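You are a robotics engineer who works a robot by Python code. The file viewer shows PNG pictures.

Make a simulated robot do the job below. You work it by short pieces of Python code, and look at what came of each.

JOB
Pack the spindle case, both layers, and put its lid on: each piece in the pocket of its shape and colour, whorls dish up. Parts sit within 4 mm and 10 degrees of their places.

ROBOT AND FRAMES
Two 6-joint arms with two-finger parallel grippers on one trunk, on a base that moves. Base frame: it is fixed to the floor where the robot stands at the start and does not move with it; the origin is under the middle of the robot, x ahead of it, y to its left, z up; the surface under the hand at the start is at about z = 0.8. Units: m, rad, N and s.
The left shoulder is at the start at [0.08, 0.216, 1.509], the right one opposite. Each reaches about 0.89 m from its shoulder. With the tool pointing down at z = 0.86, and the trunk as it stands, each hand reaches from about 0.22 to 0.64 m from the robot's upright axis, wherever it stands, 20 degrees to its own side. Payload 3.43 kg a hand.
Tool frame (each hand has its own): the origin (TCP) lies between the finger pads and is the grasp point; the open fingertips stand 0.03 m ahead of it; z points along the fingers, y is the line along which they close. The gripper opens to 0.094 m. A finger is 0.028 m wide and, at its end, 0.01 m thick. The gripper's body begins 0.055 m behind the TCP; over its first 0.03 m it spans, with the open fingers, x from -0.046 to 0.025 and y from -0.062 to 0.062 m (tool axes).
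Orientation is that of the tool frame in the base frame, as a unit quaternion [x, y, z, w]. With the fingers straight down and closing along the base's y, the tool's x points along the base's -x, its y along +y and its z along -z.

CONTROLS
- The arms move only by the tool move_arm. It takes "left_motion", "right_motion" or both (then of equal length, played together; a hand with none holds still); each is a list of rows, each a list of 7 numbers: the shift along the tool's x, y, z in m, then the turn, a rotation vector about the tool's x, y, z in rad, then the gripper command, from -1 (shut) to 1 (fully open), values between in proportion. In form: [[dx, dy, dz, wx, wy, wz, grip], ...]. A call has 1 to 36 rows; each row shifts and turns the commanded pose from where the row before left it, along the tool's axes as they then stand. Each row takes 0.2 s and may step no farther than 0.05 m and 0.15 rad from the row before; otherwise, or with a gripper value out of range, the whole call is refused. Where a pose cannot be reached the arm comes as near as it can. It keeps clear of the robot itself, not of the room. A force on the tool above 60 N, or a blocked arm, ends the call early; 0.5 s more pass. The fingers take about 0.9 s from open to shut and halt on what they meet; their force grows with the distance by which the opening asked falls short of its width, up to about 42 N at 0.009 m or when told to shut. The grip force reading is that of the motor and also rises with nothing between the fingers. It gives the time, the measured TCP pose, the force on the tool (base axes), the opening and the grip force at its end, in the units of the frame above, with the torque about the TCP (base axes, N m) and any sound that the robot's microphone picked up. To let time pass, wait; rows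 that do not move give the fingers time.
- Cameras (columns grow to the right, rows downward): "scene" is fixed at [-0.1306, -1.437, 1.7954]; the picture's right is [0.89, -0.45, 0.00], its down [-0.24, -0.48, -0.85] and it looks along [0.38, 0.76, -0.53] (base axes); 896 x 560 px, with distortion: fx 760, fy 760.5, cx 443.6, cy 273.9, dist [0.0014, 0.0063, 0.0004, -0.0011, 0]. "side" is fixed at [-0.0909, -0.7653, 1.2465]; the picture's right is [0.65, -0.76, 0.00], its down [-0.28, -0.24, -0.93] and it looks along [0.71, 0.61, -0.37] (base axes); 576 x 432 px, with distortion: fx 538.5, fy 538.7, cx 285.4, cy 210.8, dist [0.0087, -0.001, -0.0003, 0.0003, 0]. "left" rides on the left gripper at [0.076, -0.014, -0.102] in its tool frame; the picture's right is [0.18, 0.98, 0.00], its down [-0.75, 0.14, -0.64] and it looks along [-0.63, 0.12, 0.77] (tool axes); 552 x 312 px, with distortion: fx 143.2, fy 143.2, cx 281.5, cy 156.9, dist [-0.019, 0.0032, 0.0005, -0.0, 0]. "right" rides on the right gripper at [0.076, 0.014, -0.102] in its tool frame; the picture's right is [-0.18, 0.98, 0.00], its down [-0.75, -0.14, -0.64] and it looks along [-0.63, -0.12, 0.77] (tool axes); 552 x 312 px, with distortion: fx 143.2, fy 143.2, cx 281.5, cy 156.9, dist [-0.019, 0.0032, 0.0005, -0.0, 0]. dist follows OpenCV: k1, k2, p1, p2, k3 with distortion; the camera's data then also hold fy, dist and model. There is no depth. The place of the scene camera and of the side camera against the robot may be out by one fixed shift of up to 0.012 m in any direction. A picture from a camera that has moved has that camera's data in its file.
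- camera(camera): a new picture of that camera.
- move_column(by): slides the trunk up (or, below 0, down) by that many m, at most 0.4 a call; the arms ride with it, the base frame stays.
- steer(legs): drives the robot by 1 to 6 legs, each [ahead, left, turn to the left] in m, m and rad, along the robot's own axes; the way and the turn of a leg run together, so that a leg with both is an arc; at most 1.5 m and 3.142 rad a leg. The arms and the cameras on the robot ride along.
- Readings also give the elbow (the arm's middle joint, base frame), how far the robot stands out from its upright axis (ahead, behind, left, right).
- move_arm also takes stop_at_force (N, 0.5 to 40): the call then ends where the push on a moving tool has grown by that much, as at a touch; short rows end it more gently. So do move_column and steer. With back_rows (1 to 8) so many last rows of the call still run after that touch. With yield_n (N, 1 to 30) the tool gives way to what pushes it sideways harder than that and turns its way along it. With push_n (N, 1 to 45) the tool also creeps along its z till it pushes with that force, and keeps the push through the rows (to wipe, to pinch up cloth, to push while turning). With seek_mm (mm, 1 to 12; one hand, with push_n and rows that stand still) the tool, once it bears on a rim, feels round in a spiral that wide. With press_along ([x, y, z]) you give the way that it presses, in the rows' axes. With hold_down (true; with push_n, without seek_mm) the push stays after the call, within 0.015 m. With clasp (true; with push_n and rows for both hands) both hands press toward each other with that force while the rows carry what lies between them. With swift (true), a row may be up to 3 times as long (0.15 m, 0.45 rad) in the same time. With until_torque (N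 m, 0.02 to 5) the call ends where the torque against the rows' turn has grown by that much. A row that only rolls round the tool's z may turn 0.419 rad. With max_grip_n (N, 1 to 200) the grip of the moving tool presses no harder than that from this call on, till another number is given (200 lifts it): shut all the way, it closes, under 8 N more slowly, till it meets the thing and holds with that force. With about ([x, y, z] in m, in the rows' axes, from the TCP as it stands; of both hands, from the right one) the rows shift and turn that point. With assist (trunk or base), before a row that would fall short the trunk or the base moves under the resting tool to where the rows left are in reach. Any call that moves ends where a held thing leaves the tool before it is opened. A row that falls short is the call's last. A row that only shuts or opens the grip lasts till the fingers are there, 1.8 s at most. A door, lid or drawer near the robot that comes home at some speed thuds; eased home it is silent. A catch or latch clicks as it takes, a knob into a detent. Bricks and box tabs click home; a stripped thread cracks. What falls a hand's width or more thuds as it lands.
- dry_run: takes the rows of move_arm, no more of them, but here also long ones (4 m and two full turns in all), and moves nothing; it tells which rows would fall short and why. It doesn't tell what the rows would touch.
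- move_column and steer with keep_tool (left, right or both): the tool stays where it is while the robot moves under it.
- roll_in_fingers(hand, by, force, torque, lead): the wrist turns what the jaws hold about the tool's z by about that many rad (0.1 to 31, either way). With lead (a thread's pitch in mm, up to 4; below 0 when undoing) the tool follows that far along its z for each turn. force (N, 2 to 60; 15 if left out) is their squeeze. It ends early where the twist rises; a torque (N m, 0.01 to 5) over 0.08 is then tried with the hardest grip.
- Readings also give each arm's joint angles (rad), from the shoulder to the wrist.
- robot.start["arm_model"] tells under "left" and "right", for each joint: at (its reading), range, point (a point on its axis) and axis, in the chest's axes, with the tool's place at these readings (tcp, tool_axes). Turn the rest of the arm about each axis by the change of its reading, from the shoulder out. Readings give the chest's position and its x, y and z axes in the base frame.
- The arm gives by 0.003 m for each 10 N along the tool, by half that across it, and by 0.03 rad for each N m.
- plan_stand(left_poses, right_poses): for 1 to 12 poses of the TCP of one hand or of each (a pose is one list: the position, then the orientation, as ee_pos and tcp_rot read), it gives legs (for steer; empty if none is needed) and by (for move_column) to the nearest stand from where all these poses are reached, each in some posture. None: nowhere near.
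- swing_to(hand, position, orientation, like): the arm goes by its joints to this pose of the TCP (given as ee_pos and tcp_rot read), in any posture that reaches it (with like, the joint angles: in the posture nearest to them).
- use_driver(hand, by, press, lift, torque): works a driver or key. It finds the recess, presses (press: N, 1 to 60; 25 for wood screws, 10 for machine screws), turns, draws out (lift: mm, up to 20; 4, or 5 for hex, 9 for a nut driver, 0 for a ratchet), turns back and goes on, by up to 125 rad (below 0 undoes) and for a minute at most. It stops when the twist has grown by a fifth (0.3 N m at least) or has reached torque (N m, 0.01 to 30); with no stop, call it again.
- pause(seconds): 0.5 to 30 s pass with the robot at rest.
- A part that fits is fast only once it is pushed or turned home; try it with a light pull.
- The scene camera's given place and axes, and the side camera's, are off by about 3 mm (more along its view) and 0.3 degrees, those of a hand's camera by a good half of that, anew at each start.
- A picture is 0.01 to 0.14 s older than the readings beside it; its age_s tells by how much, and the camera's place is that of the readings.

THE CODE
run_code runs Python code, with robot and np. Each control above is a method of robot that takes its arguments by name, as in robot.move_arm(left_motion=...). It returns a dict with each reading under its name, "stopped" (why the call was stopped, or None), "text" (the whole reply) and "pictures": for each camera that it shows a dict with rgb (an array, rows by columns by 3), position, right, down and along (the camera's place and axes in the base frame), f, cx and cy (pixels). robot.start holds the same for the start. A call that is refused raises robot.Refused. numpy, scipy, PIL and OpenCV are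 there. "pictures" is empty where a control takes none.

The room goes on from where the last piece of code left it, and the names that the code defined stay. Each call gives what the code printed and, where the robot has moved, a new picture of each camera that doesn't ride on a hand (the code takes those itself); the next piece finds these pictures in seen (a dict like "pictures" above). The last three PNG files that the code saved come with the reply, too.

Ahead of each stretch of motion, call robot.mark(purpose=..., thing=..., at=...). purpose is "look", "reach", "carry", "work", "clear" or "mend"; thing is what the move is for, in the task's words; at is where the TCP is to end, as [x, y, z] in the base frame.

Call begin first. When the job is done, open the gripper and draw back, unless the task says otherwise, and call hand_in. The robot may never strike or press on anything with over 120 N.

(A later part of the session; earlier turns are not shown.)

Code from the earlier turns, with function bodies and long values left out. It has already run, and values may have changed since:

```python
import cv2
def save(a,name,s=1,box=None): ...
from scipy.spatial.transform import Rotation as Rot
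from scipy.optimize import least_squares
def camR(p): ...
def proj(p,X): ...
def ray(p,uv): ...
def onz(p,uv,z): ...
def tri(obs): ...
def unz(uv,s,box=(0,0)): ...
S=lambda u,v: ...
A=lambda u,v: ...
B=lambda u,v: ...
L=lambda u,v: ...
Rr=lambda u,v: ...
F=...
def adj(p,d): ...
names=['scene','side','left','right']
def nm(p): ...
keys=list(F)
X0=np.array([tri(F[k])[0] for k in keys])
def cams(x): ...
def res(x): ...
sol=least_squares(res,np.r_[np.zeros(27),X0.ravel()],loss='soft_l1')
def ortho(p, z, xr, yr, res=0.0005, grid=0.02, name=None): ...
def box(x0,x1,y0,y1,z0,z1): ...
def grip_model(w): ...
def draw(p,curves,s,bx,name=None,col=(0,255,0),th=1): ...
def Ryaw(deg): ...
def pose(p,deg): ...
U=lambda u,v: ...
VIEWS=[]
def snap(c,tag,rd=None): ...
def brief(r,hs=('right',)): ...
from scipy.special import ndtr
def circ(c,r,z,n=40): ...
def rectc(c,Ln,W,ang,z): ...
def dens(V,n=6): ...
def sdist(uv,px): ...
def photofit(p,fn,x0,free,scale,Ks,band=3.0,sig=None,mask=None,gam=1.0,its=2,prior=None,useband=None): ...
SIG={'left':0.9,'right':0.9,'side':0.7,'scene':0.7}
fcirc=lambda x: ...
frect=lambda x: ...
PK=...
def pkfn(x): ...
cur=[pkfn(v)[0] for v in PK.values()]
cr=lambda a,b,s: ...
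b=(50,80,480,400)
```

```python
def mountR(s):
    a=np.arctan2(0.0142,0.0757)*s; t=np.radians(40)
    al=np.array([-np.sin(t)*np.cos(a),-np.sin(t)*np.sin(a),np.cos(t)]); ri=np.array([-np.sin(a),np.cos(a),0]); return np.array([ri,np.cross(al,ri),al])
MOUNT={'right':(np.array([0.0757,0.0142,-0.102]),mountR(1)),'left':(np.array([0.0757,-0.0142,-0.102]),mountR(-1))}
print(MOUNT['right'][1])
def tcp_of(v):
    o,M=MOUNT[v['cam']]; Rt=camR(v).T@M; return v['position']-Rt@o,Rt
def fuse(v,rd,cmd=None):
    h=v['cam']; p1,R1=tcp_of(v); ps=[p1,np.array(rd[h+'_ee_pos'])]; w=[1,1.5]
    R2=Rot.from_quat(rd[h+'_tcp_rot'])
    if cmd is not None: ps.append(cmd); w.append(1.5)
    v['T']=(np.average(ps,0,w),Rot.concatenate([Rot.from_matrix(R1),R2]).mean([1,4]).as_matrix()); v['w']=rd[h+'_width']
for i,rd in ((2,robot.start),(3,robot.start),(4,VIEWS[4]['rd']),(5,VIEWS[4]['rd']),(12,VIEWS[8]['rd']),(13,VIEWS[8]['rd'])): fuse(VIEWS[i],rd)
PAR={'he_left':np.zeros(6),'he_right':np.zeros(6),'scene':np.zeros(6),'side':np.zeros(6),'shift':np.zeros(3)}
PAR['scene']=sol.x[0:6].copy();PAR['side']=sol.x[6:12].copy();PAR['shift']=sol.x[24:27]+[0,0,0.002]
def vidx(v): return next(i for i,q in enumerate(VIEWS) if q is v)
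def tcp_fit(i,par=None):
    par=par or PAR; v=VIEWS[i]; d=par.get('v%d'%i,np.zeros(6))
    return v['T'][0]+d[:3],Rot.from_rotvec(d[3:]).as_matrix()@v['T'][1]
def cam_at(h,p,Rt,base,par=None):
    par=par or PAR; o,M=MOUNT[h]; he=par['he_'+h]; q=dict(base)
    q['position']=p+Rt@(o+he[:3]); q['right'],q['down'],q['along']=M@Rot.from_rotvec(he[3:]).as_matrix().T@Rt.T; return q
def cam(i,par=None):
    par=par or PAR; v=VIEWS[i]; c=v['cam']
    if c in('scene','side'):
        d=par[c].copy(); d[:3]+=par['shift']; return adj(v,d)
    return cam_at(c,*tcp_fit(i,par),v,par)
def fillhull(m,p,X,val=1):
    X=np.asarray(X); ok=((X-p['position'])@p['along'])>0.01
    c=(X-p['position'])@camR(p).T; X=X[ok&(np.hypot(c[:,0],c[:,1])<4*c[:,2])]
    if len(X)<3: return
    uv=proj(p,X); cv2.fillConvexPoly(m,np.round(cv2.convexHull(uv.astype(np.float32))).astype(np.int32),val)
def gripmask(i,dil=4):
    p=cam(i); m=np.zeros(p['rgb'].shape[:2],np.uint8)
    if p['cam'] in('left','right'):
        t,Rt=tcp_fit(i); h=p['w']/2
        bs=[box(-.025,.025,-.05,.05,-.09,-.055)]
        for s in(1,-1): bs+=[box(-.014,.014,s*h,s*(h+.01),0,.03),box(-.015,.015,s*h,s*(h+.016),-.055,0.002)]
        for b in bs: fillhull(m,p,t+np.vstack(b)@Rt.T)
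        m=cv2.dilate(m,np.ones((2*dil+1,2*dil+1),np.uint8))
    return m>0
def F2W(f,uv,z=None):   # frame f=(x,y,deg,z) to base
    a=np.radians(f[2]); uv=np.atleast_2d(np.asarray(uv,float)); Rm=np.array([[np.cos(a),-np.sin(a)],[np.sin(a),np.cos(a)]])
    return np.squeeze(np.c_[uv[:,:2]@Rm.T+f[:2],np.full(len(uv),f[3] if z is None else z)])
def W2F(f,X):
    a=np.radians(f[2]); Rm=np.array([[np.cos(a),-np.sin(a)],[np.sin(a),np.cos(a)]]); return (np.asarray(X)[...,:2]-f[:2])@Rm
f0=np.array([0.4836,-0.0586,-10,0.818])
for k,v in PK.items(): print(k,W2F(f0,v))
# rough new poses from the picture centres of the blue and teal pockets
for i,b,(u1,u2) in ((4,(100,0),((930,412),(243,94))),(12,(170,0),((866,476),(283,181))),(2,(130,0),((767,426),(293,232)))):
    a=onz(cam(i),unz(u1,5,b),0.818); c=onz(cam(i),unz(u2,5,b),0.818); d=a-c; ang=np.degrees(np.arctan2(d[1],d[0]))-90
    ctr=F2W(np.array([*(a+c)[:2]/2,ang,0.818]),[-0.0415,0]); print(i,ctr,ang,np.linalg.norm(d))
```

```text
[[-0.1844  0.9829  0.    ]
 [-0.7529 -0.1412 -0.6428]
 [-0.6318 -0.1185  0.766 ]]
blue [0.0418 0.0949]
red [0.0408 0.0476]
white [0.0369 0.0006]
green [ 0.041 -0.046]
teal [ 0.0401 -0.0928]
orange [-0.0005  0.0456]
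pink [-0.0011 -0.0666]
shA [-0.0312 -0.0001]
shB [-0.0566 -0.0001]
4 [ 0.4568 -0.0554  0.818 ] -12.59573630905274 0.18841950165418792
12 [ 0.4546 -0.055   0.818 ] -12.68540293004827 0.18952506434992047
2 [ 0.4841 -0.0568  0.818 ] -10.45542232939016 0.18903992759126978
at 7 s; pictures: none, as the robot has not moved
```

```python
A_=lambda *a:np.array(a,float)
PAR.update(case0=A_(.4841,-.0568,-10.45),case1=A_(.4568,-.0554,-12.6),case2=A_(.4546,-.055,-12.7),zc=A_(.818),tray0=A_(.56,.233,-16),zt=A_(.813))
CP={'blue':(.0415,.094,.017),'red':(.0415,.047,.017),'white':(.037,0,.013),'green':(.0415,-.047,.017),'teal':(.0415,-.094,.017)}
CR={'orange':(-.0005,.045,.1226,.018),'pink':(-.001,-.068,.072,.023),'shA':(-.0312,0,.174,.0135),'shB':(-.0566,0,.174,.0135)}
ft=A_(.56,.233,-16,.813)
TP={k:(*W2F(ft,A_(*p)),r) for k,(p,r) in {'yellow':((.6175,.309),.031),'redw':((.545,.3355),.021),'purple':((.572,.1313),.024),'beige':((.50,.156),.027),'tin':((.511,.2215),.017),'h1':((.6167,.2505),.0075),'h2':((.6065,.217),.0075),'h3':((.5967,.1835),.0075),'block':((.527,.279),.031)}.items()}
SZ={}
for k,(u,v,r_) in CP.items(): PAR['c:'+k]=A_(u,v); SZ['c:'+k]=r_
for k,(u,v,l,w) in CR.items():
    for s,n in((1,'+'),(-1,'-')): PAR['c:'+k+n]=A_(u,v+s*l/2); SZ['c:'+k+n]=w
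for k,(u,v,r_) in TP.items(): PAR['t:'+k]=A_(u,v); SZ['t:'+k]=r_
for j,k in enumerate(keys):
    if k in('blue_sp','red_sp','teal_sp','green_sp','beige','yellow','purple','redw','block'): PAR['p:'+k]=X0[j]*0+sol.x[27:].reshape(-1,3)[j]+[0,0,0.002]
DEP={'c':0.007,'t':0.007}
for i,v in enumerate(VIEWS): v['case']='case0' if i<4 else ('case1' if i<6 else (None if i<8 else 'case2')); v['tray']='tray0'
def caseF(i,par=None): par=par or PAR; return np.r_[par[VIEWS[i]['case']],par['zc']]
def trayF(i,par=None): par=par or PAR; n=VIEWS[i]['tray']; return np.r_[par[n],par['zt' if n=='tray0' else 'zt2']]
def fpoint(i,k,par=None):
    par=par or PAR
    if k[0]=='c': return F2W(caseF(i,par),par[k])
    if k[0]=='t': return F2W(trayF(i,par),par[k])
    if k[0]=='p': return par[k]
    if k[0]=='g':   # g:<hand>:<n>
        _,h,n=k.split(':'); j=VIEWS[i].get('pair',{}).get(h,i); t,Rt=tcp_fit(j,par); s=par['screw']; n=int(n)
        return t+Rt@A_(s[0],[-s[2],-s[3],s[3],s[2]][n],s[1])
RIMZ=0.908; CIN=(0.080,0.133)
def casemask(i,lay='c'):
    p=cam(i); f=caseF(i); sh=p['rgb'].shape[:2]
    rim=dens(F2W(f,[(s*CIN[0],t*CIN[1]) for s,t in((1,1),(1,-1),(-1,-1),(-1,1))],RIMZ),20)
    m=np.zeros(sh,np.uint8)
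    def fb(u0,u1,v0,v1,z0,z1):
        Bx=np.vstack([dens(F2W(f,[(u0,v0),(u0,v1),(u1,v1),(u1,v0)],z),25) for z in np.linspace(z0,z1,5)]); fillhull(m,p,Bx)
    z0=f[3] if lay=='c' else (0.80 if lay=='out' else PAR['zt2'][0])
    cu,cv_=W2F(f,p['position']); a,b=CIN
    if lay=='out': fb(-a-.009,a+.009,-b-.009,b+.009,z0,RIMZ)
    else:
        fb(a,a+.008,-b,b,z0,RIMZ); fb(-a-.008,-a,-b,b,z0,RIMZ); fb(-a,a,b,b+.008,z0,RIMZ); fb(-a,a,-b-.008,-b,z0,RIMZ)
        if lay=='c': fb(-a,a,b-.007,b,z0,.866); fb(-a,a,-b,-b+.007,z0,.866); fb(a-.009,a,-.014,.014,z0,.88)
    return cv2.dilate(m,np.ones((5,5),np.uint8))>0
def fspool(x): return [np.vstack([circ(x,x[3],x[2]-.0012),circ(x,x[3],x[2]-.0035)]),circ(x,x[3]-.001,x[2]),circ(x,x[4],x[2])]
def fblob(x): return [circ(x,x[3],x[2],20)]
def measure(i,k,mask,size=False,dep=False):
    p=cam(i); X=fpoint(i,k); m=mask
    if k[0] in 'ct':
        f=caseF(i) if k[0]=='c' else trayF(i); d=DEP[k[0]]
        if k[-1] in '+-':
            s=1 if k[-1]=='+' else -1; e=A_(-np.sin(np.radians(f[2])),np.cos(np.radians(f[2])),0)*s
            fn=lambda x:frect([*(x[:3]-e*0.02),0.04,x[3],f[2]+90,x[4]])
            keep=np.zeros(mask.shape,np.uint8); fillhull(keep,p,dens(rectc(X-e*0.008,0.032,SZ[k]+.014,f[2]+90,X[2]))); m=mask|(keep==0)
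            q=proj(p,rectc(X,0.004,SZ[k],f[2]+90,X[2])).round().astype(int)
            if (q<2).any() or (q[:,0]>mask.shape[1]-3).any() or (q[:,1]>mask.shape[0]-3).any() or mask[q[:,1],q[:,0]].any(): return None
            need=0.25
        elif k=='t:block': fn=lambda x:frect([*x[:3],x[3],x[3],f[2],x[4]]); need=0.7
        else: fn=fcirc; need=0.62
        x0=[*X,SZ[k],d]; o=photofit(p,fn,x0,[0,1]+[3]*size+[4]*dep,[.001]*5,[3,1,3],mask=m)
        if k[-1] not in '+-':
            q=proj(p,fn(A_(*x0))[0]); ins=((q>2).all(1)&(q[:,0]<mask.shape[1]-3)&(q[:,1]<mask.shape[0]-3)).mean()
            if o: o['frac']*=ins
    elif k.endswith('_sp'):
        o=photofit(p,fspool,[*X,SZ.get('spool',.016),.0028],[0,1]+[3,4]*size,[.001]*5,[8,3,3,1],mask=m); need=0.8
    else:
        o=photofit(p,fblob,[*X,.003],[0,1,3],[.0007]*4,[3,1],band=1.8,mask=m); need=0.9
    if not o or o['frac']<need or np.linalg.norm(o['x'][:2]-X[:2])>0.005: return None
    o['uv']=proj(p,o['x'][:3])[0]; o['d']=o['x'][:2]-X[:2]; return o
OBS={}
def observe(i,ks,size=False,dep=False,verbose=True,extra=None):
    g=gripmask(i)
    if extra is not None: g=g|extra
    ms={}
    for k in ks:
        if k[0] not in ms:
            ms[k[0]]=g if (k[0]=='p' or not VIEWS[i]['case']) else g|casemask(i,'c' if k[0]=='c' else ('out' if VIEWS[i]['tray']=='tray0' else 't'))
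        o=measure(i,k,ms[k[0]],size,dep)
        if o is None: OBS.pop((i,k),None); continue
        OBS[(i,k)]=(o['uv'],0.15+ (0.3 if o['frac']<0.85 and k[-1] not in '+-' else 0)+o['rms']*3,o)
        if verbose: print(i,k,'d',(o['d']*1000).round(1),'size',(o['x'][3:]*1000).round(1),'rms %.3f fr %.2f'%(o['rms'],o['frac']))
CK=[k for k in PAR if k[:2]=='c:']; TK=[k for k in PAR if k[:2]=='t:']; PKs=[k for k in PAR if k[:2]=='p:']
for i in (2,4,12): observe(i,CK+TK,size=True,dep=(i!=2))
observe(3,['c:blue','c:red','c:white','c:orange+','c:shA+','c:shB+'],size=True,dep=True)
observe(0,['c:blue','c:red','c:orange+','c:shA+'],size=True,dep=True)
```

```text
2 c:blue d [ 2.5 -0.4] size [17.9  7. ] rms 0.023 fr 1.00
2 c:red d [ 0.8 -1.1] size [16.5  7. ] rms 0.023 fr 1.00
2 c:white d [ 1.7 -1.8] size [12.2  7. ] rms 0.019 fr 1.00
2 c:green d [ 1.  -1.5] size [16.8  7. ] rms 0.015 fr 1.00
2 c:teal d [ 1.  -1.6] size [16.8  7. ] rms 0.018 fr 1.00
2 c:orange+ d [ 0.6 -0.6] size [17.3  7. ] rms 0.014 fr 0.57
2 c:orange- d [ 0.6 -0.6] size [17.7  7. ] rms 0.023 fr 0.59
2 c:pink+ d [ 0.8 -0.8] size [24.1  7. ] rms 0.022 fr 0.53
2 c:pink- d [ 1.2 -1.5] size [24.9  7. ] rms 0.030 fr 0.62
2 c:shA+ d [ 0.1 -2. ] size [13.4  7. ] rms 0.019 fr 0.56
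2 c:shB+ d [ 0.2 -1.7] size [14.2  7. ] rms 0.016 fr 0.53
2 t:yellow d [1.6 1.3] size [29.5  7. ] rms 0.020 fr 1.00
2 t:redw d [1.4 1.5] size [20.5  7. ] rms 0.013 fr 1.00
2 t:purple d [1.3 0.5] size [23.7  7. ] rms 0.013 fr 0.88
2 t:beige d [1.6 0.9] size [26.2  7. ] rms 0.025 fr 1.00
2 t:tin d [1.3 0.1] size [16.5  7. ] rms 0.012 fr 1.00
2 t:h1 d [ 0.7 -1. ] size [7. 7.] rms 0.006 fr 1.00
2 t:h2 d [ 0.9 -0.8] size [6.9 7. ] rms 0.006 fr 1.00
2 t:h3 d [ 1.2 -0.7] size [6.8 7. ] rms 0.006 fr 0.96
2 t:block d [2.  0.1] size [32.2  7. ] rms 0.025 fr 1.00
4 c:blue d [2.3 1.4] size [17.6 -0.8] rms 0.020 fr 1.00
4 c:red d [1.  0.3] size [16.9 14.3] rms 0.024 fr 1.00
4 c:white d [ 1.3 -0.3] size [12.7  7.6] rms 0.031 fr 1.00
4 c:green d [ 0.8 -0.1] size [16.9  5.5] rms 0.016 fr 1.00
4 c:teal d [ 1.1 -0.2] size [16.9  5.9] rms 0.020 fr 0.83
4 c:orange+ d [1.  1.8] size [18.7 29.8] rms 0.021 fr 0.62
4 c:shA+ d [-0.1  0.4] size [14.6 20.1] rms 0.018 fr 0.65
4 t:yellow d [1.4 1.7] size [29.5  6.4] rms 0.025 fr 1.00
4 t:redw d [1.3 2.3] size [20.7  7.7] rms 0.021 fr 1.00
4 t:beige d [1.7 1.6] size [26.4  6.8] rms 0.025 fr 0.86
4 t:tin d [1.  0.9] size [16.7 11.3] rms 0.012 fr 1.00
4 t:h1 d [0.7 0.6] size [6.8 8.5] rms 0.009 fr 1.00
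4 t:h2 d [1.4 0.3] size [6.5 7.1] rms 0.008 fr 0.71
4 t:block d [1.6 0.8] size [31.9  6.7] rms 0.027 fr 1.00
12 c:blue d [0.9 1. ] size [17.   6.9] rms 0.016 fr 1.00
12 c:red d [0.5 0.8] size [16.9 11.7] rms 0.017 fr 1.00
12 c:white d [ 0.4 -0.3] size [13.1  1.2] rms 0.022 fr 1.00
12 c:green d [ 0.7 -0.5] size [17.1 13.7] rms 0.016 fr 1.00
12 c:teal d [ 0.7 -0.8] size [17.1  7. ] rms 0.020 fr 1.00
12 c:orange+ d [0.5 0.7] size [18.4  7. ] rms 0.023 fr 0.60
12 c:orange- d [0.5 0.2] size [18.9 24.8] rms 0.018 fr 0.56
12 c:pink+ d [1.3 0.4] size [24.7 11.9] rms 0.019 fr 0.66
12 c:shA+ d [-0.2  0.3] size [14.5 14.8] rms 0.013 fr 0.59
12 c:shB+ d [-0.  -0.4] size [13.9  3.6] rms 0.014 fr 0.72
12 t:yellow d [2.3 2.5] size [29.4  6.6] rms 0.026 fr 1.00
12 t:redw d [1.9 2.8] size [20.5  7. ] rms 0.016 fr 1.00
12 t:tin d [1.8 1.1] size [16.6 16.5] rms 0.011 fr 1.00
12 t:h1 d [1.6 1.5] size [6.3 7.6] rms 0.007 fr 1.00
12 t:h2 d [2.2 0.7] size [6.5 7.4] rms 0.008 fr 1.00
12 t:h3 d [2.3 0.7] size [6.6 7. ] rms 0.011 fr 0.93
12 t:block d [2.3 0.8] size [32.1  6.5] rms 0.023 fr 1.00
3 c:blue d [-2.1 -0.6] size [16.1  4.2] rms 0.023 fr 0.98
3 c:red d [-1.8 -0.3] size [16.5  6.9] rms 0.025 fr 1.00
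3 c:white d [-1.7 -1.6] size [12.6  6.1] rms 0.029 fr 1.00
3 c:orange+ d [-2.5 -2.2] size [17.8  6. ] rms 0.022 fr 0.55
3 c:shA+ d [-2.8 -3.4] size [13.7  4.5] rms 0.018 fr 0.53
3 c:shB+ d [-2.  -2.3] size [13.8  6. ] rms 0.015 fr 0.56
0 c:blue d [-0.8  0.2] size [16.5  6. ] rms 0.035 fr 0.83
0 c:red d [-1.4 -0.3] size [15.8  4.7] rms 0.044 fr 1.00
0 c:orange+ d [-1.3 -0.8] size [16.9  7.1] rms 0.028 fr 0.47
at 7 s; pictures: none, as the robot has not moved
```

```python
DEP={'c':0.006,'t':0.0065}
for k in ('blue','red','green','teal'): SZ['c:'+k]=.017
SZ.update({'c:white':.0128,'c:orange+':.0183,'c:orange-':.0183,'c:pink+':.0245,'c:pink-':.0245,'t:yellow':.0295,'t:redw':.0205,'t:purple':.0235,'t:beige':.0265,'t:tin':.0166,'t:block':.032,'t:h1':.0068,'t:h2':.0068,'t:h3':.0068})
for k in ('shA+','shA-','shB+','shB-'): SZ['c:'+k]=.014
VIEWS[1]['pair']={'right':3,'left':2};VIEWS[0]['pair']={'right':3,'left':2};VIEWS[6]['pair']={'right':5,'left':4};VIEWS[15]['pair']={'right':13,'left':12}
# screws by hand first
scr={3:[(476,501),(562,490),(801,462),(909,448)],2:[(497,463),(607,475),(846,502),(934,512)]}
for i,q in scr.items():
    h=VIEWS[i]['cam']; o,M=MOUNT[h]; b=dict(VIEWS[i]); b['position']=o; b['right'],b['down'],b['along']=M
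    v=ray(b,[unz(u,2.5) for u in q]); print(h,o+v*((0.025-o[0])/v[:,0])[:,None])
for i in (0,1,3,5,13): observe(i,PKs,size=True)
for i in (2,4,12): observe(i,['p:teal_sp','p:green_sp'],size=True)
```

```text
right [[ 0.025  -0.0401 -0.063 ]
 [ 0.025  -0.0223 -0.0627]
 [ 0.025   0.0215 -0.0626]
 [ 0.025   0.0394 -0.0624]]
left [[ 0.025  -0.0386 -0.0655]
 [ 0.025  -0.0212 -0.0653]
 [ 0.025   0.0213 -0.0654]
 [ 0.025   0.0389 -0.0655]]
0 p:blue_sp d [-0.5 -0.2] size [17.1  2.3] rms 0.062 fr 1.00
0 p:red_sp d [-0.3  0. ] size [17.2  2. ] rms 0.059 fr 1.00
0 p:teal_sp d [0.7 0.2] size [16.6  1.8] rms 0.108 fr 1.00
0 p:green_sp d [-0.1 -0.2] size [17.5  3.1] rms 0.077 fr 1.00
0 p:beige d [-0.3 -0.1] size [3.] rms 0.032 fr 1.00
0 p:yellow d [-0. -0.] size [2.9] rms 0.113 fr 1.00
0 p:purple d [-0.2  0.4] size [3.2] rms 0.025 fr 1.00
0 p:block d [-0.5 -0.7] size [4.] rms 0.041 fr 1.00
1 p:blue_sp d [0.4 0.5] size [17.4  2.8] rms 0.081 fr 1.00
1 p:red_sp d [ 1. -0.] size [17.4  2.5] rms 0.072 fr 1.00
1 p:teal_sp d [-0.3  0.6] size [16.9  2.2] rms 0.079 fr 1.00
1 p:green_sp d [-0.8  0.3] size [17.3  2.5] rms 0.075 fr 1.00
1 p:beige d [0.  0.6] size [2.8] rms 0.103 fr 1.00
1 p:yellow d [0.3 0.1] size [3.] rms 0.081 fr 1.00
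1 p:purple d [ 0.1 -0.2] size [3.3] rms 0.032 fr 1.00
1 p:redw d [-2.2 -1.3] size [2.2] rms 0.042 fr 1.00
1 p:block d [0. 0.] size [-0.3] rms 0.020 fr 1.00
3 p:blue_sp d [-0.3 -0.6] size [17.1  2.7] rms 0.052 fr 1.00
3 p:red_sp d [-0.5 -0.7] size [15.6  2.3] rms 0.043 fr 1.00
3 p:beige d [-0.3  0.1] size [2.6] rms 0.023 fr 1.00
3 p:yellow d [0.3 0.3] size [2.8] rms 0.021 fr 1.00
3 p:purple d [0.6 0.2] size [3.4] rms 0.014 fr 1.00
3 p:block d [-0.6  1.2] size [2.7] rms 0.015 fr 1.00
5 p:blue_sp d [-0.5  0.7] size [16.8  3. ] rms 0.049 fr 1.00
5 p:beige d [-0.8  1.3] size [2.8] rms 0.031 fr 1.00
5 p:yellow d [-0.1  1.6] size [3.2] rms 0.025 fr 1.00
5 p:purple d [0.3 1.6] size [3.6] rms 0.016 fr 1.00
5 p:block d [-0.9  1.8] size [3.5] rms 0.013 fr 1.00
13 p:blue_sp d [-0.5  1.9] size [17.2  2.8] rms 0.030 fr 1.00
13 p:red_sp d [-0.4  1.6] size [17.   2.9] rms 0.039 fr 1.00
13 p:teal_sp d [0.3 2.3] size [16.5  2.3] rms 0.043 fr 1.00
13 p:beige d [-0.3  1.7] size [2.9] rms 0.022 fr 1.00
13 p:yellow d [0.4 2.4] size [3.3] rms 0.020 fr 1.00
13 p:purple d [0.4 2.6] size [3.6] rms 0.014 fr 1.00
13 p:block d [-0.6  2. ] size [3.3] rms 0.024 fr 1.00
2 p:teal_sp d [3.6 2.7] size [17.   2.9] rms 0.049 fr 1.00
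2 p:green_sp d [ 2.1 -0.3] size [17.   3.8] rms 0.047 fr 1.00
code11:20: RuntimeWarning: Mean of empty slice.
  if ((H.mean(0)-H)*n).sum()<0: n=-n
numpy/_core/_methods.py:136: RuntimeWarning: invalid value encountered in divide
  ret = um.true_divide(
Traceback (most recent call last):
  File "code15", line 61, in measure
    o=photofit(p,fspool,[*X,SZ.get('spool',.016),.0028],[0,1]+[3,4]*size,[.001]*5,[8,3,3,1],mask=m); need=0.8
  File "code11", line 55, in photofit
    so=least_squares(f,np.zeros(len(free)+(sig==0)),loss='soft_l1',diff_step=None,max_nfev=25,jac=lambda d:np.stack([(f(d+0.02*e)-f(d-0.02*e))/0.04 for e in np.eye(len(d))],1))
  File "code11", line 50, in f
    s=np.minimum.accumulate(np.array([sdist(proj(p,q_),px) for q_ in fn(xx)]),0)
                                      ~~~~~^^^^^^^^^^^^^^^
  File "code11", line 21, in sdist
    return (px@n.T-(H*n).sum(1)).min(1)
           ~~~~~~~~~~~~~~~~~~~~~~~~~^^^
ValueError: zero-size array to reduction operation minimum which has no identity
at 7 s; pictures: none, as the robot has not moved
```

```python
_sd=sdist
def sdist(uv,px):
    try: return _sd(uv,px)
    except Exception: return np.full(len(px),-9.)
import warnings; warnings.filterwarnings('ignore')
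PAR['screw']=A_(.025,-.064,.039,.0215)
_fp=fpoint
def fpoint(i,k,par=None):
    par=par or PAR
    if k[0]=='f':
        _,h,s=k.split(':'); j=VIEWS[i].get('pair',{}).get(h,i); t,Rt=tcp_fit(j,par); return t+Rt@A_(0,int(s)*(VIEWS[j]['w']/2+0.005),0.028)
    return _fp(i,k,par)
def meas_grip(i,h):
    p=cam(i); j=VIEWS[i].get('pair',{}).get(h,i); t,Rt=tcp_fit(j); sh=p['rgb'].shape[:2]; hw=VIEWS[j]['w']/2
    for s in(1,-1):
        k='f:%s:%d'%(h,s); X=fpoint(i,k)
        def fn(x):
            e=x[2]; b=np.array([[a*(.014-e),s*(hw+.005)+c*(.005-e),z] for a in(1,-1) for c in(1,-1) for z in(.03-e,.015,0.0,-0.02)])
            return [t+b@Rt.T+p['right']*x[0]+p['down']*x[1]]
        keep=np.zeros(sh,np.uint8); fillhull(keep,p,t+np.vstack(box(-.022,.022,s*(hw-.007),s*(hw+.017),.02,.04))@Rt.T)
        ko=np.zeros(sh,np.uint8); fillhull(ko,p,t+np.vstack(box(-.018,.018,s*(hw+.001),s*(hw+.02),-.04,.007))@Rt.T)
        o=photofit(p,fn,[0,0,0.0005],[0,1,2],[.001,.001,.0005],[12,3],mask=(keep==0)|(ko>0),its=3)
        if o is None: continue
        uv=proj(p,X+p['right']*o['x'][0]+p['down']*o['x'][1])[0]; OBS[(i,k)]=(uv,0.4,o); print(i,k,(o['x']*1000).round(1),uv.round(2),round(o['rms'],3))
    for n in range(4):
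        k='g:%s:%d'%(h,n); X=fpoint(i,k)
        if i in scr: X0_=p['position']+ray(p,unz(scr[i][n],2.5))[0]*np.linalg.norm(X-p['position'])
        else: continue
        a=np.linspace(0,6.28,20)
        fn=lambda x:[X0_+np.stack([a*0,x[0]+x[2]*np.cos(a),x[1]+x[2]*np.sin(a)],1)@Rt.T]
        o=photofit(p,fn,[0,0,.0025],[0,1,2],[.0004]*3,[3,1],band=2.5)
        uv=proj(p,X0_+Rt@A_(0,*o['x'][:2]))[0]; OBS[(i,k)]=(uv,0.3,o); print(i,k,(o['x']*1000).round(1),uv.round(2))
PAR['he_right'][2]=-0.002
for i in (3,5,13): meas_grip(i,'right')
for i in (2,4,12): meas_grip(i,'left')
for i in (1,6,15): meas_grip(i,'right')
for n,u in enumerate([(708,453),(612,437),(389,401),(303,379)]): OBS[(1,'g:right:%d'%n)]=(unz(u,7,(280,60)),0.4,None)
for i in (4,12): observe(i,['p:teal_sp','p:green_sp'],size=True)
for k in [(0,'p:teal_sp'),(1,'p:block'),(0,'p:block'),(1,'p:redw'),(3,'p:red_sp')]: OBS.pop(k,None)
for k,kk in (('redw','p:redw'),('block','p:block')):
    for p_,uv in F[k]:
        i=names.index(nm(p_))
        if (i,kk) not in OBS: OBS[(i,kk)]=(uv,0.5,None)
for k in ('lidknob','lid_fr','lid_fl','lid_nr','lid_nl','mat_nl','mat_fr','hook1','hook2','hook3','bottlecap','tin','case_nr','case_fl'):
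    PAR['p:'+k]=sol.x[27:].reshape(-1,3)[keys.index(k)].copy()
    for p_,uv in F[k]: OBS[(names.index(nm(p_)),'p:'+k)]=(uv,0.7,None)
PRI={'he_left':(np.zeros(6),A_(*[.0016]*3,*[.003]*3)),'he_right':(np.zeros(6),A_(*[.0016]*3,*[.003]*3)),'scene':(np.zeros(6),A_(*[.003]*3,*[.005]*3)),'side':(np.zeros(6),A_(*[.003]*3,*[.005]*3)),'shift':(np.zeros(3),A_(*[.006]*3))}
def BA(free=None,obs=None,verbose=True):
    obs=obs or list(OBS)
    for i in {i for i,k in obs}:
        if VIEWS[i]['cam'] in('left','right'): PAR.setdefault('v%d'%i,np.zeros(6)); PRI.setdefault('v%d'%i,(np.zeros(6),A_(*[.0005]*3,*[.001]*3)))
    free=[k for k in PAR if free is None or k in free]; sl={};n=0
    for k in free: sl[k]=slice(n,n+len(PAR[k])); n+=len(PAR[k])
    sc=np.concatenate([A_(.001,.001,.3) if k[:4] in('case','tray') else np.full(len(PAR[k]),.001) for k in free])
    x0=np.concatenate([PAR[k] for k in free]); byv={}
    for i,k in obs: byv.setdefault(i,[]).append(k)
    U={i:np.array([OBS[(i,k)][0] for k in ks]) for i,ks in byv.items()}; Sg={i:np.array([OBS[(i,k)][1] for k in ks])[:,None] for i,ks in byv.items()}
    def mk(d):
        x=x0+d*sc; par=dict(PAR); par.update({k:x[sl[k]] for k in free}); return par
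    def vres(i,par): return ((proj(cam(i,par),np.array([fpoint(i,k,par) for k in byv[i]]))-U[i])/Sg[i]).ravel()
    def pres(par):
        o=[(par[k]-PRI[k][0])/PRI[k][1] for k in free if k in PRI]
        if 'c:blue' in free: o+=[[(par['c:'+k+'+'][0]-par['c:'+k+'-'][0])/1e-4 for k in CR],[(par['c:blue'][0]-par['c:teal'][0])/1e-4,(par['c:red'][0]-par['c:green'][0])/1e-4,(par['c:blue'][0]-.0415)/1e-4,(par['c:blue'][1]+par['c:teal'][1])/1e-4]]
        if 't:h1' in free: o+=[[(par['t:h1'][0]-par['t:h3'][0])/3e-4,(par['t:h2'][0]-TP['h2'][0])/1e-4,(par['t:h2'][1])/1e-4]]
        return np.concatenate(o+[[0.]])
    class Trk(dict):
        def __getitem__(s,k): s.u.add(k); return dict.__getitem__(s,k)
        def get(s,k,d=None): s.u.add(k); return dict.get(s,k,d)
    dep={}
    for i in byv: t=Trk(PAR); t.u=set(); vres(i,t); dep[i]=t.u
    d=np.zeros(n)
    for it in range(5):
        par=mk(d); r0={i:vres(i,par) for i in byv}; p0=pres(par); off={}; m=0
        for i in byv: off[i]=m; m+=len(r0[i])
        J=np.zeros((m+len(p0),n))
        for k in free:
            for c in range(sl[k].start,sl[k].stop):
                p2=dict(par); p2[k]=par[k].copy(); p2[k][c-sl[k].start]+=0.01*sc[c]
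                for i in byv:
                    if k in dep[i]: J[off[i]:off[i]+len(r0[i]),c]=(vres(i,p2)-r0[i])/0.01
                J[m:,c]=(pres(p2)-p0)/0.01
        rr=np.concatenate([r0[i] for i in byv]+[p0]); w=np.ones(len(rr)); w[:m]=1/np.sqrt(1+(rr[:m]/(2 if it else 6))**2)
        H=(J*w[:,None]).T@J+np.eye(n)*1e-3; d-=np.linalg.solve(H,(J*w[:,None]).T@rr)
    PAR.update(mk(d)); sd=np.sqrt(np.diag(np.linalg.inv(H)))*sc
    if verbose:
        for i in byv:
            e=vres(i,PAR).reshape(-1,2); px=e*Sg[i]; print('view',i,VIEWS[i]['cam'],'n',len(e),'rms px %.2f'%np.sqrt((px**2).mean()),[(k,*px[j].round(1).tolist()) for j,k in enumerate(byv[i]) if np.abs(e[j]).max()>2.5])
    return {k:sd[sl[k]] for k in free}
SD=BA()
for k in PAR: print(k,PAR[k],SD[k]*1000)
```

```text
3 f:right:1 [ 0.6 -1.4  0.1] [332.6  122.73] 0.049
3 f:right:-1 [-1.9 -0.7  0.3] [233.15 139.44] 0.028
3 g:right:0 [-0.5  0.6  2.2] [189.74 199.06]
3 g:right:1 [-0.3  0.4  2.3] [224.07 195.14]
3 g:right:2 [-0.1  0.4  2.4] [319.68 183.84]
3 g:right:3 [ 0.2 -0.   2.4] [363.76 178.9 ]
5 f:right:1 [ 0.5 -1.8  0.4] [332.48 122.37] 0.07
5 f:right:-1 [-1.8 -0.8  0.4] [233.22 139.37] 0.032
13 f:right:1 [ 0.3 -1.6  0.3] [332.3  122.57] 0.019
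13 f:right:-1 [-1.9 -0.7  0.3] [233.17 139.44] 0.036
2 f:left:1 [0.9 0.2 0.5] [329.23 141.2 ] 0.033
2 f:left:-1 [-1.   0.3  0.3] [229.66 125.35] 0.043
2 g:left:0 [-0.2  0.3  2.3] [198.25 184.25]
2 g:left:1 [-0.2  0.2  2.2] [242.2  189.35]
2 g:left:2 [-0.   0.2  2.3] [337.91 200.02]
2 g:left:3 [-0.1  0.6  2.1] [372.48 203.31]
4 f:left:1 [0.7 0.1 0.6] [329.04 141.11] 0.04
4 f:left:-1 [-1.1  1.4  0.5] [229.53 126.5 ] 0.064
12 f:left:1 [0.8 0.4 0.6] [329.13 141.44] 0.04
12 f:left:-1 [-0.9  0.   0.5] [229.76 125.09] 0.047
1 f:right:1 [-0.   1.9  0.2] [323.93 181.65] 0.053
1 f:right:-1 [1.4 2.  0.2] [396.12 200.18] 0.051
6 f:right:1 [1.  1.6 0. ] [322.12 243.29] 0.07
6 f:right:-1 [2.7 1.9 0.2] [390.8  267.01] 0.055
15 f:right:1 [-8.9  0.6  3.4] [372.99 263.51] 0.071
15 f:right:-1 [-4.7  2.1  5. ] [456.11 292.55] 0.066
4 p:teal_sp d [3.7 1. ] size [15.4  0. ] rms 0.093 fr 1.00
4 p:green_sp d [ 2.6 -0.3] size [17.8  3.5] rms 0.048 fr 1.00
12 p:green_sp d [ 4.7 -1.2] size [17.5  3. ] rms 0.046 fr 1.00
view 2 left n 36 rms px 0.23 [('c:blue', 0.1, -0.6)]
view 4 left n 18 rms px 0.28 [('f:left:-1', 0.6, -1.3)]
view 12 left n 20 rms px 0.14 []
view 3 right n 26 rms px 0.38 []
view 0 scene n 22 rms px 0.23 []
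view 1 side n 28 rms px 0.34 []
view 5 right n 7 rms px 0.15 []
view 13 right n 9 rms px 0.14 []
view 6 side n 2 rms px 0.63 [('f:right:-1', -1.2, -0.1)]
view 15 side n 2 rms px 4.87 [('f:right:1', 7.8, 1.2), ('f:right:-1', 5.7, 0.3)]
he_left [-0.0007 -0.0001  0.0018 -0.0012 -0.0003  0.    ] [0.2997 0.1851 0.3005 1.2198 1.9518 1.4865]
he_right [-0.0025  0.0003  0.0003 -0.0012 -0.0011  0.0022] [0.2887 0.1477 0.2981 0.9989 1.7901 1.0971]
scene [ 0.0016  0.001  -0.0022  0.0002  0.0035 -0.0005] [2.3927 2.3515 2.5795 1.6122 2.3023 1.3068]
side [-0.0015  0.0002  0.0008 -0.0043  0.0045  0.0021] [2.2706 2.2361 2.3984 1.4832 1.9894 1.6164]
shift [ 0.0004  0.0046 -0.0053] [2.6404 2.4051 2.6138]
case0 [  0.4859  -0.0572 -10.4247] [  0.5168   0.4816 116.9628]
case1 [  0.459   -0.0538 -12.6675] [  0.5126   0.4892 133.8774]
case2 [  0.4556  -0.0547 -12.7094] [  0.5064   0.5483 116.9487]
zc [0.8192] [0.7708]
tray0 [  0.5601   0.2281 -15.9902] [  1.032    1.4695 397.184 ]
zt [0.8144] [1.5766]
c:blue [0.0415 0.0939] [0.1    0.2938]
c:red [0.041  0.0465] [0.2139 0.2839]
c:white [ 0.037  -0.0007] [0.2482 0.2413]
c:green [ 0.0411 -0.0471] [0.2155 0.2577]
c:teal [ 0.0415 -0.0939] [0.1393 0.2938]
c:orange+ [-0.0007  0.1057] [0.2351 0.3698]
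c:orange- [-0.0007 -0.0162] [0.2358 0.274 ]
c:pink+ [-0.0006 -0.0315] [0.2715 0.2847]
c:pink- [-0.0006 -0.1036] [0.2828 0.4781]
c:shA+ [-0.0316  0.0853] [0.2828 0.3335]
c:shA- [-0.0316 -0.087 ] [ 0.3    31.6228]
c:shB+ [-0.0565  0.0853] [0.3206 0.3529]
c:shB- [-0.0565 -0.087 ] [ 0.3358 31.6228]
t:yellow [0.0343 0.0925] [0.7478 0.8116]
t:redw [-0.0423  0.0982] [0.9066 0.9987]
t:purple [ 0.0395 -0.0899] [0.7992 0.8285]
t:beige [-0.0355 -0.0854] [0.8209 0.958 ]
t:tin [-0.0433 -0.0211] [0.6038 0.816 ]
t:h1 [0.0491 0.035 ] [0.3692 0.5551]
t:h2 [ 0.0491 -0.    ] [0.1 0.1]
t:h3 [ 0.0491 -0.0345] [0.3684 0.5673]
t:block [-0.0431  0.0381] [0.6627 0.8632]
p:blue_sp [ 0.3593 -0.2857  0.8574] [0.3858 0.6321 0.7697]
p:red_sp [ 0.4686 -0.3611  0.8568] [0.8948 0.937  1.1289]
p:teal_sp [ 0.528  -0.28    0.8564] [0.5302 0.5213 0.5456]
p:green_sp [ 0.6643 -0.3953  0.8561] [0.726  0.7151 0.6795]
p:beige [ 0.4514 -0.2908  0.8325] [0.53   0.6777 0.9024]
p:yellow [ 0.3859 -0.3774  0.8333] [0.4093 0.4366 0.7858]
p:purple [ 0.3458 -0.4706  0.8332] [0.4241 0.3878 0.6411]
p:redw [ 0.7123 -0.3391  0.8314] [1.1032 0.9173 0.9997]
p:block [ 0.4209 -0.4573  0.8338] [0.4631 0.389  0.814 ]
screw [ 0.0237 -0.063   0.0392  0.0215] [0.3564 0.3056 0.246  0.147 ]
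p:lidknob [ 0.7425 -0.0599  0.8326] [1.9272 1.6393 1.7292]
p:lid_fr [ 0.7893 -0.2188  0.8098] [4.1991 3.6478 3.0614]
p:lid_fl [0.8738 0.0573 0.8059] [5.4008 5.695  3.8116]
p:lid_nr [ 0.6203 -0.1684  0.8093] [1.3763 1.1387 1.5137]
p:lid_nl [0.6952 0.0967 0.8095] [2.4221 2.6497 2.7886]
p:mat_nl [ 0.351  -0.1936  0.8128] [3.2925 5.0219 3.935 ]
p:mat_fr [ 0.6609 -0.6185  0.8161] [2.6262 1.4318 2.0281]
p:hook1 [ 0.3288 -0.3435  0.828 ] [0.81   1.1259 1.3715]
p:hook2 [ 0.631  -0.5125  0.8254] [1.0841 0.9453 0.9996]
p:hook3 [ 0.7084 -0.4085  0.8257] [1.3302 1.1016 1.1729]
p:bottlecap [ 0.6595 -0.3329  0.8596] [1.1485 1.0321 1.0701]
p:tin [ 0.4763 -0.4674  0.8334] [1.4112 1.0704 1.499 ]
p:case_nr [ 0.3751 -0.1814  0.9078] [0.7741 1.7519 1.4561]
p:case_fl [0.5953 0.0614 0.9082] [1.2419 1.5501 1.3255]
v2 [ 0.0001 -0.0001  0.0002 -0.0008 -0.0003  0.0007] [0.3507 0.4087 0.3748 0.823  0.9241 0.7216]
v3 [-0.0001  0.0003 -0.0002  0.0017  0.0006 -0.0004] [0.3299 0.34   0.3502 0.8115 0.9136 0.8041]
v4 [ 0.0003 -0.     -0.0001 -0.0003 -0.0007 -0.0001] [0.324  0.3911 0.312  0.7788 0.9401 0.7123]
v5 [ 0.0002 -0.0003  0.0002  0.0004  0.0001 -0.    ] [0.3006 0.3245 0.3441 0.9402 0.9679 0.8598]
v12 [-0.0004  0.0001 -0.      0.0003  0.0007 -0.0003] [0.3395 0.4329 0.3471 0.8107 0.9303 0.7547]
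v13 [-0.0001 -0.     -0.     -0.0013 -0.0004  0.0002] [0.3294 0.3559 0.3588 0.8935 0.9618 0.8216]
at 7 s; pictures: none, as the robot has not moved
```

```python
for k in [(15,'f:right:1'),(15,'f:right:-1'),(4,'f:left:-1'),(4,'p:teal_sp')]: OBS.pop(k,None)
PRI['zc']=(A_(.820),A_(.0007))
SD=BA(verbose=False)
def multifit(vs,fn,x0,free,scale,Ks,band=2.5,masks=None,its=3):
    # joint fit over several pictures by Gauss-Newton on the per-picture information
    x=A_(*x0)
    for it in range(its):
        H=np.eye(len(free))*0.02;g=np.zeros(len(free))
        for i in vs:
            m=gripmask(i) if masks is None else masks[i]
            o=photofit(cam(i),fn,x,free,scale,Ks,band=band,mask=m,its=1)
            if o is None: continue
            Hi=o['J'].T@o['J']; ev,V=np.linalg.eigh(Hi); Hi=(V*(1/(1/np.maximum(ev,1e-6)+0.05)))@V.T
            H+=Hi; g+=Hi@((o['x']-x)[free]/A_(*scale)[free])
        x[free]+=np.linalg.solve(H,g)*A_(*scale)[free]
    return x
# gauge: x,y,ztop,L,W,ang,H
def fbox(x):
    t=dens(rectc(x,x[3],x[4],x[5],x[2])); return [np.vstack([t,t-[0,0,x[6]]]),t]
ms={}
for i in (0,1,3,5,13):
    m=np.zeros(VIEWS[i]['rgb'].shape[:2],np.uint8); c=A_(.4435,-.5215,0)+0.011*A_(np.sin(.276),-np.cos(.276),0)
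    fillhull(m,cam(i),np.vstack([rectc(c,.032,.016,15.8,z) for z in(.815,.832)])); ms[i]=gripmask(i)|(m>0)
GA=multifit([0,1,3,5,13],fbox,[.4435,-.5215,.832,.070,.022,15.8,.016],list(range(7)),[.001]*5+[1,.001],[3,8,3],masks=ms); print(GA)
def sheet(vs,curves,ctr,half,name,n=3,px=520):
    ims=[]
    for i in vs:
        p=cam(i); uv=proj(p,ctr)[0]; rad=max(8,int(half*p['f']/((ctr-p['position'])@p['along'])))
        q=dict(p); q['rgb']=cv2.copyMakeBorder(p['rgb'],300,300,300,300,cv2.BORDER_CONSTANT); q['cx']+=300;q['cy']+=300
        u,v=(uv+300).round().astype(int); a=draw(q,curves(i) if callable(curves) else curves,px/(2*rad),(u-rad,v-rad,u+rad,v+rad)); a=cv2.resize(a,(px,px)); cv2.putText(a,str(i),(5,20),0,0.7,(255,255,0),2); ims.append(a)
    while len(ims)%n: ims.append(ims[0]*0)
    save(np.vstack([np.hstack(ims[j:j+n]) for j in range(0,len(ims),n)]),name)
t=fbox(GA)[1]
sheet([0,1,3,5,13],[t,t-[0,0,GA[6]]],GA[:3],0.055,'a.png')
E={'sh1tip':[(1,unz((751,253),4,(180,200))),(0,unz((721,557),4,(340,190))),(12,unz((273,262),2.5))],'sh1end':[(1,unz((1077,438),4,(180,200))),(0,unz((815,763),4,(340,190))),(13,unz((740,387),2.5))],
'sh2tip':[(1,unz((822,230),4,(180,200))),(0,unz((795,548),4,(340,190))),(12,unz((285,312),2.5))],'sh2end':[(1,unz((1152,405),4,(180,200))),(0,unz((895,752),4,(340,190))),(13,unz((733,422),2.5))],
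'nosL':[(1,unz((582,218),4,(180,200))),(0,unz((614,504),4,(340,190))),(12,unz((361,238),2.5))],'nosR':[(1,unz((777,336),4,(180,200))),(0,unz((668,632),4,(340,190))),(12,unz((74,131),2.5))]}
EE={}
for k,o in E.items():
    X,e=tri([(cam(i),u) for i,u in o]); EE[k]=X; print(k,X,*e)
for a,b in(('sh1tip','sh1end'),('sh2tip','sh2end'),('nosL','nosR')):
    d=EE[a]-EE[b]; print(np.linalg.norm(d),np.degrees(np.arctan2(d[1],d[0])),(EE[a]+EE[b])/2)
sheet([0,1,3,5,12,4],[np.linspace(EE[a],EE[b],10) for a,b in(('sh1tip','sh1end'),('sh2tip','sh2end'),('nosL','nosR'))],A_(.58,-.40,.83),0.13,'b.png',px=560)
```

```text
[ 0.4438 -0.5207  0.8308  0.0692  0.0215 16.8031  0.012 ]
sh1tip [ 0.5955 -0.3451  0.8333] [ 0.1 -0.5] [-0.2  0.4] [0.2 0.2]
sh1end [ 0.5487 -0.5079  0.8335] [-0.6  0. ] [-0.   0.2] [-0.2  0.4]
sh2tip [ 0.6336 -0.3564  0.8335] [ 0.5 -0.8] [-0.5  0.5] [0.5 0.1]
sh2end [ 0.5875 -0.5187  0.8336] [-0.3 -0.2] [-0.   0.3] [-0.   0.2]
nosL [ 0.568  -0.2792  0.8363] [0.2 0.5] [-0.3 -0.2] [-0.1  0.5]
nosR [ 0.5334 -0.3961  0.8408] [ 0.2 -1. ] [0.2 0.3] [ 0.5 -0.8]
0.1693367150799526 73.97123799489651 [ 0.5721 -0.4265  0.8334]
0.16876129707017729 74.1189497226048 [ 0.6106 -0.4376  0.8336]
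0.12194942880279172 73.5164024084626 [ 0.5507 -0.3377  0.8386]
at 7 s; pictures: a.png, b.png
```

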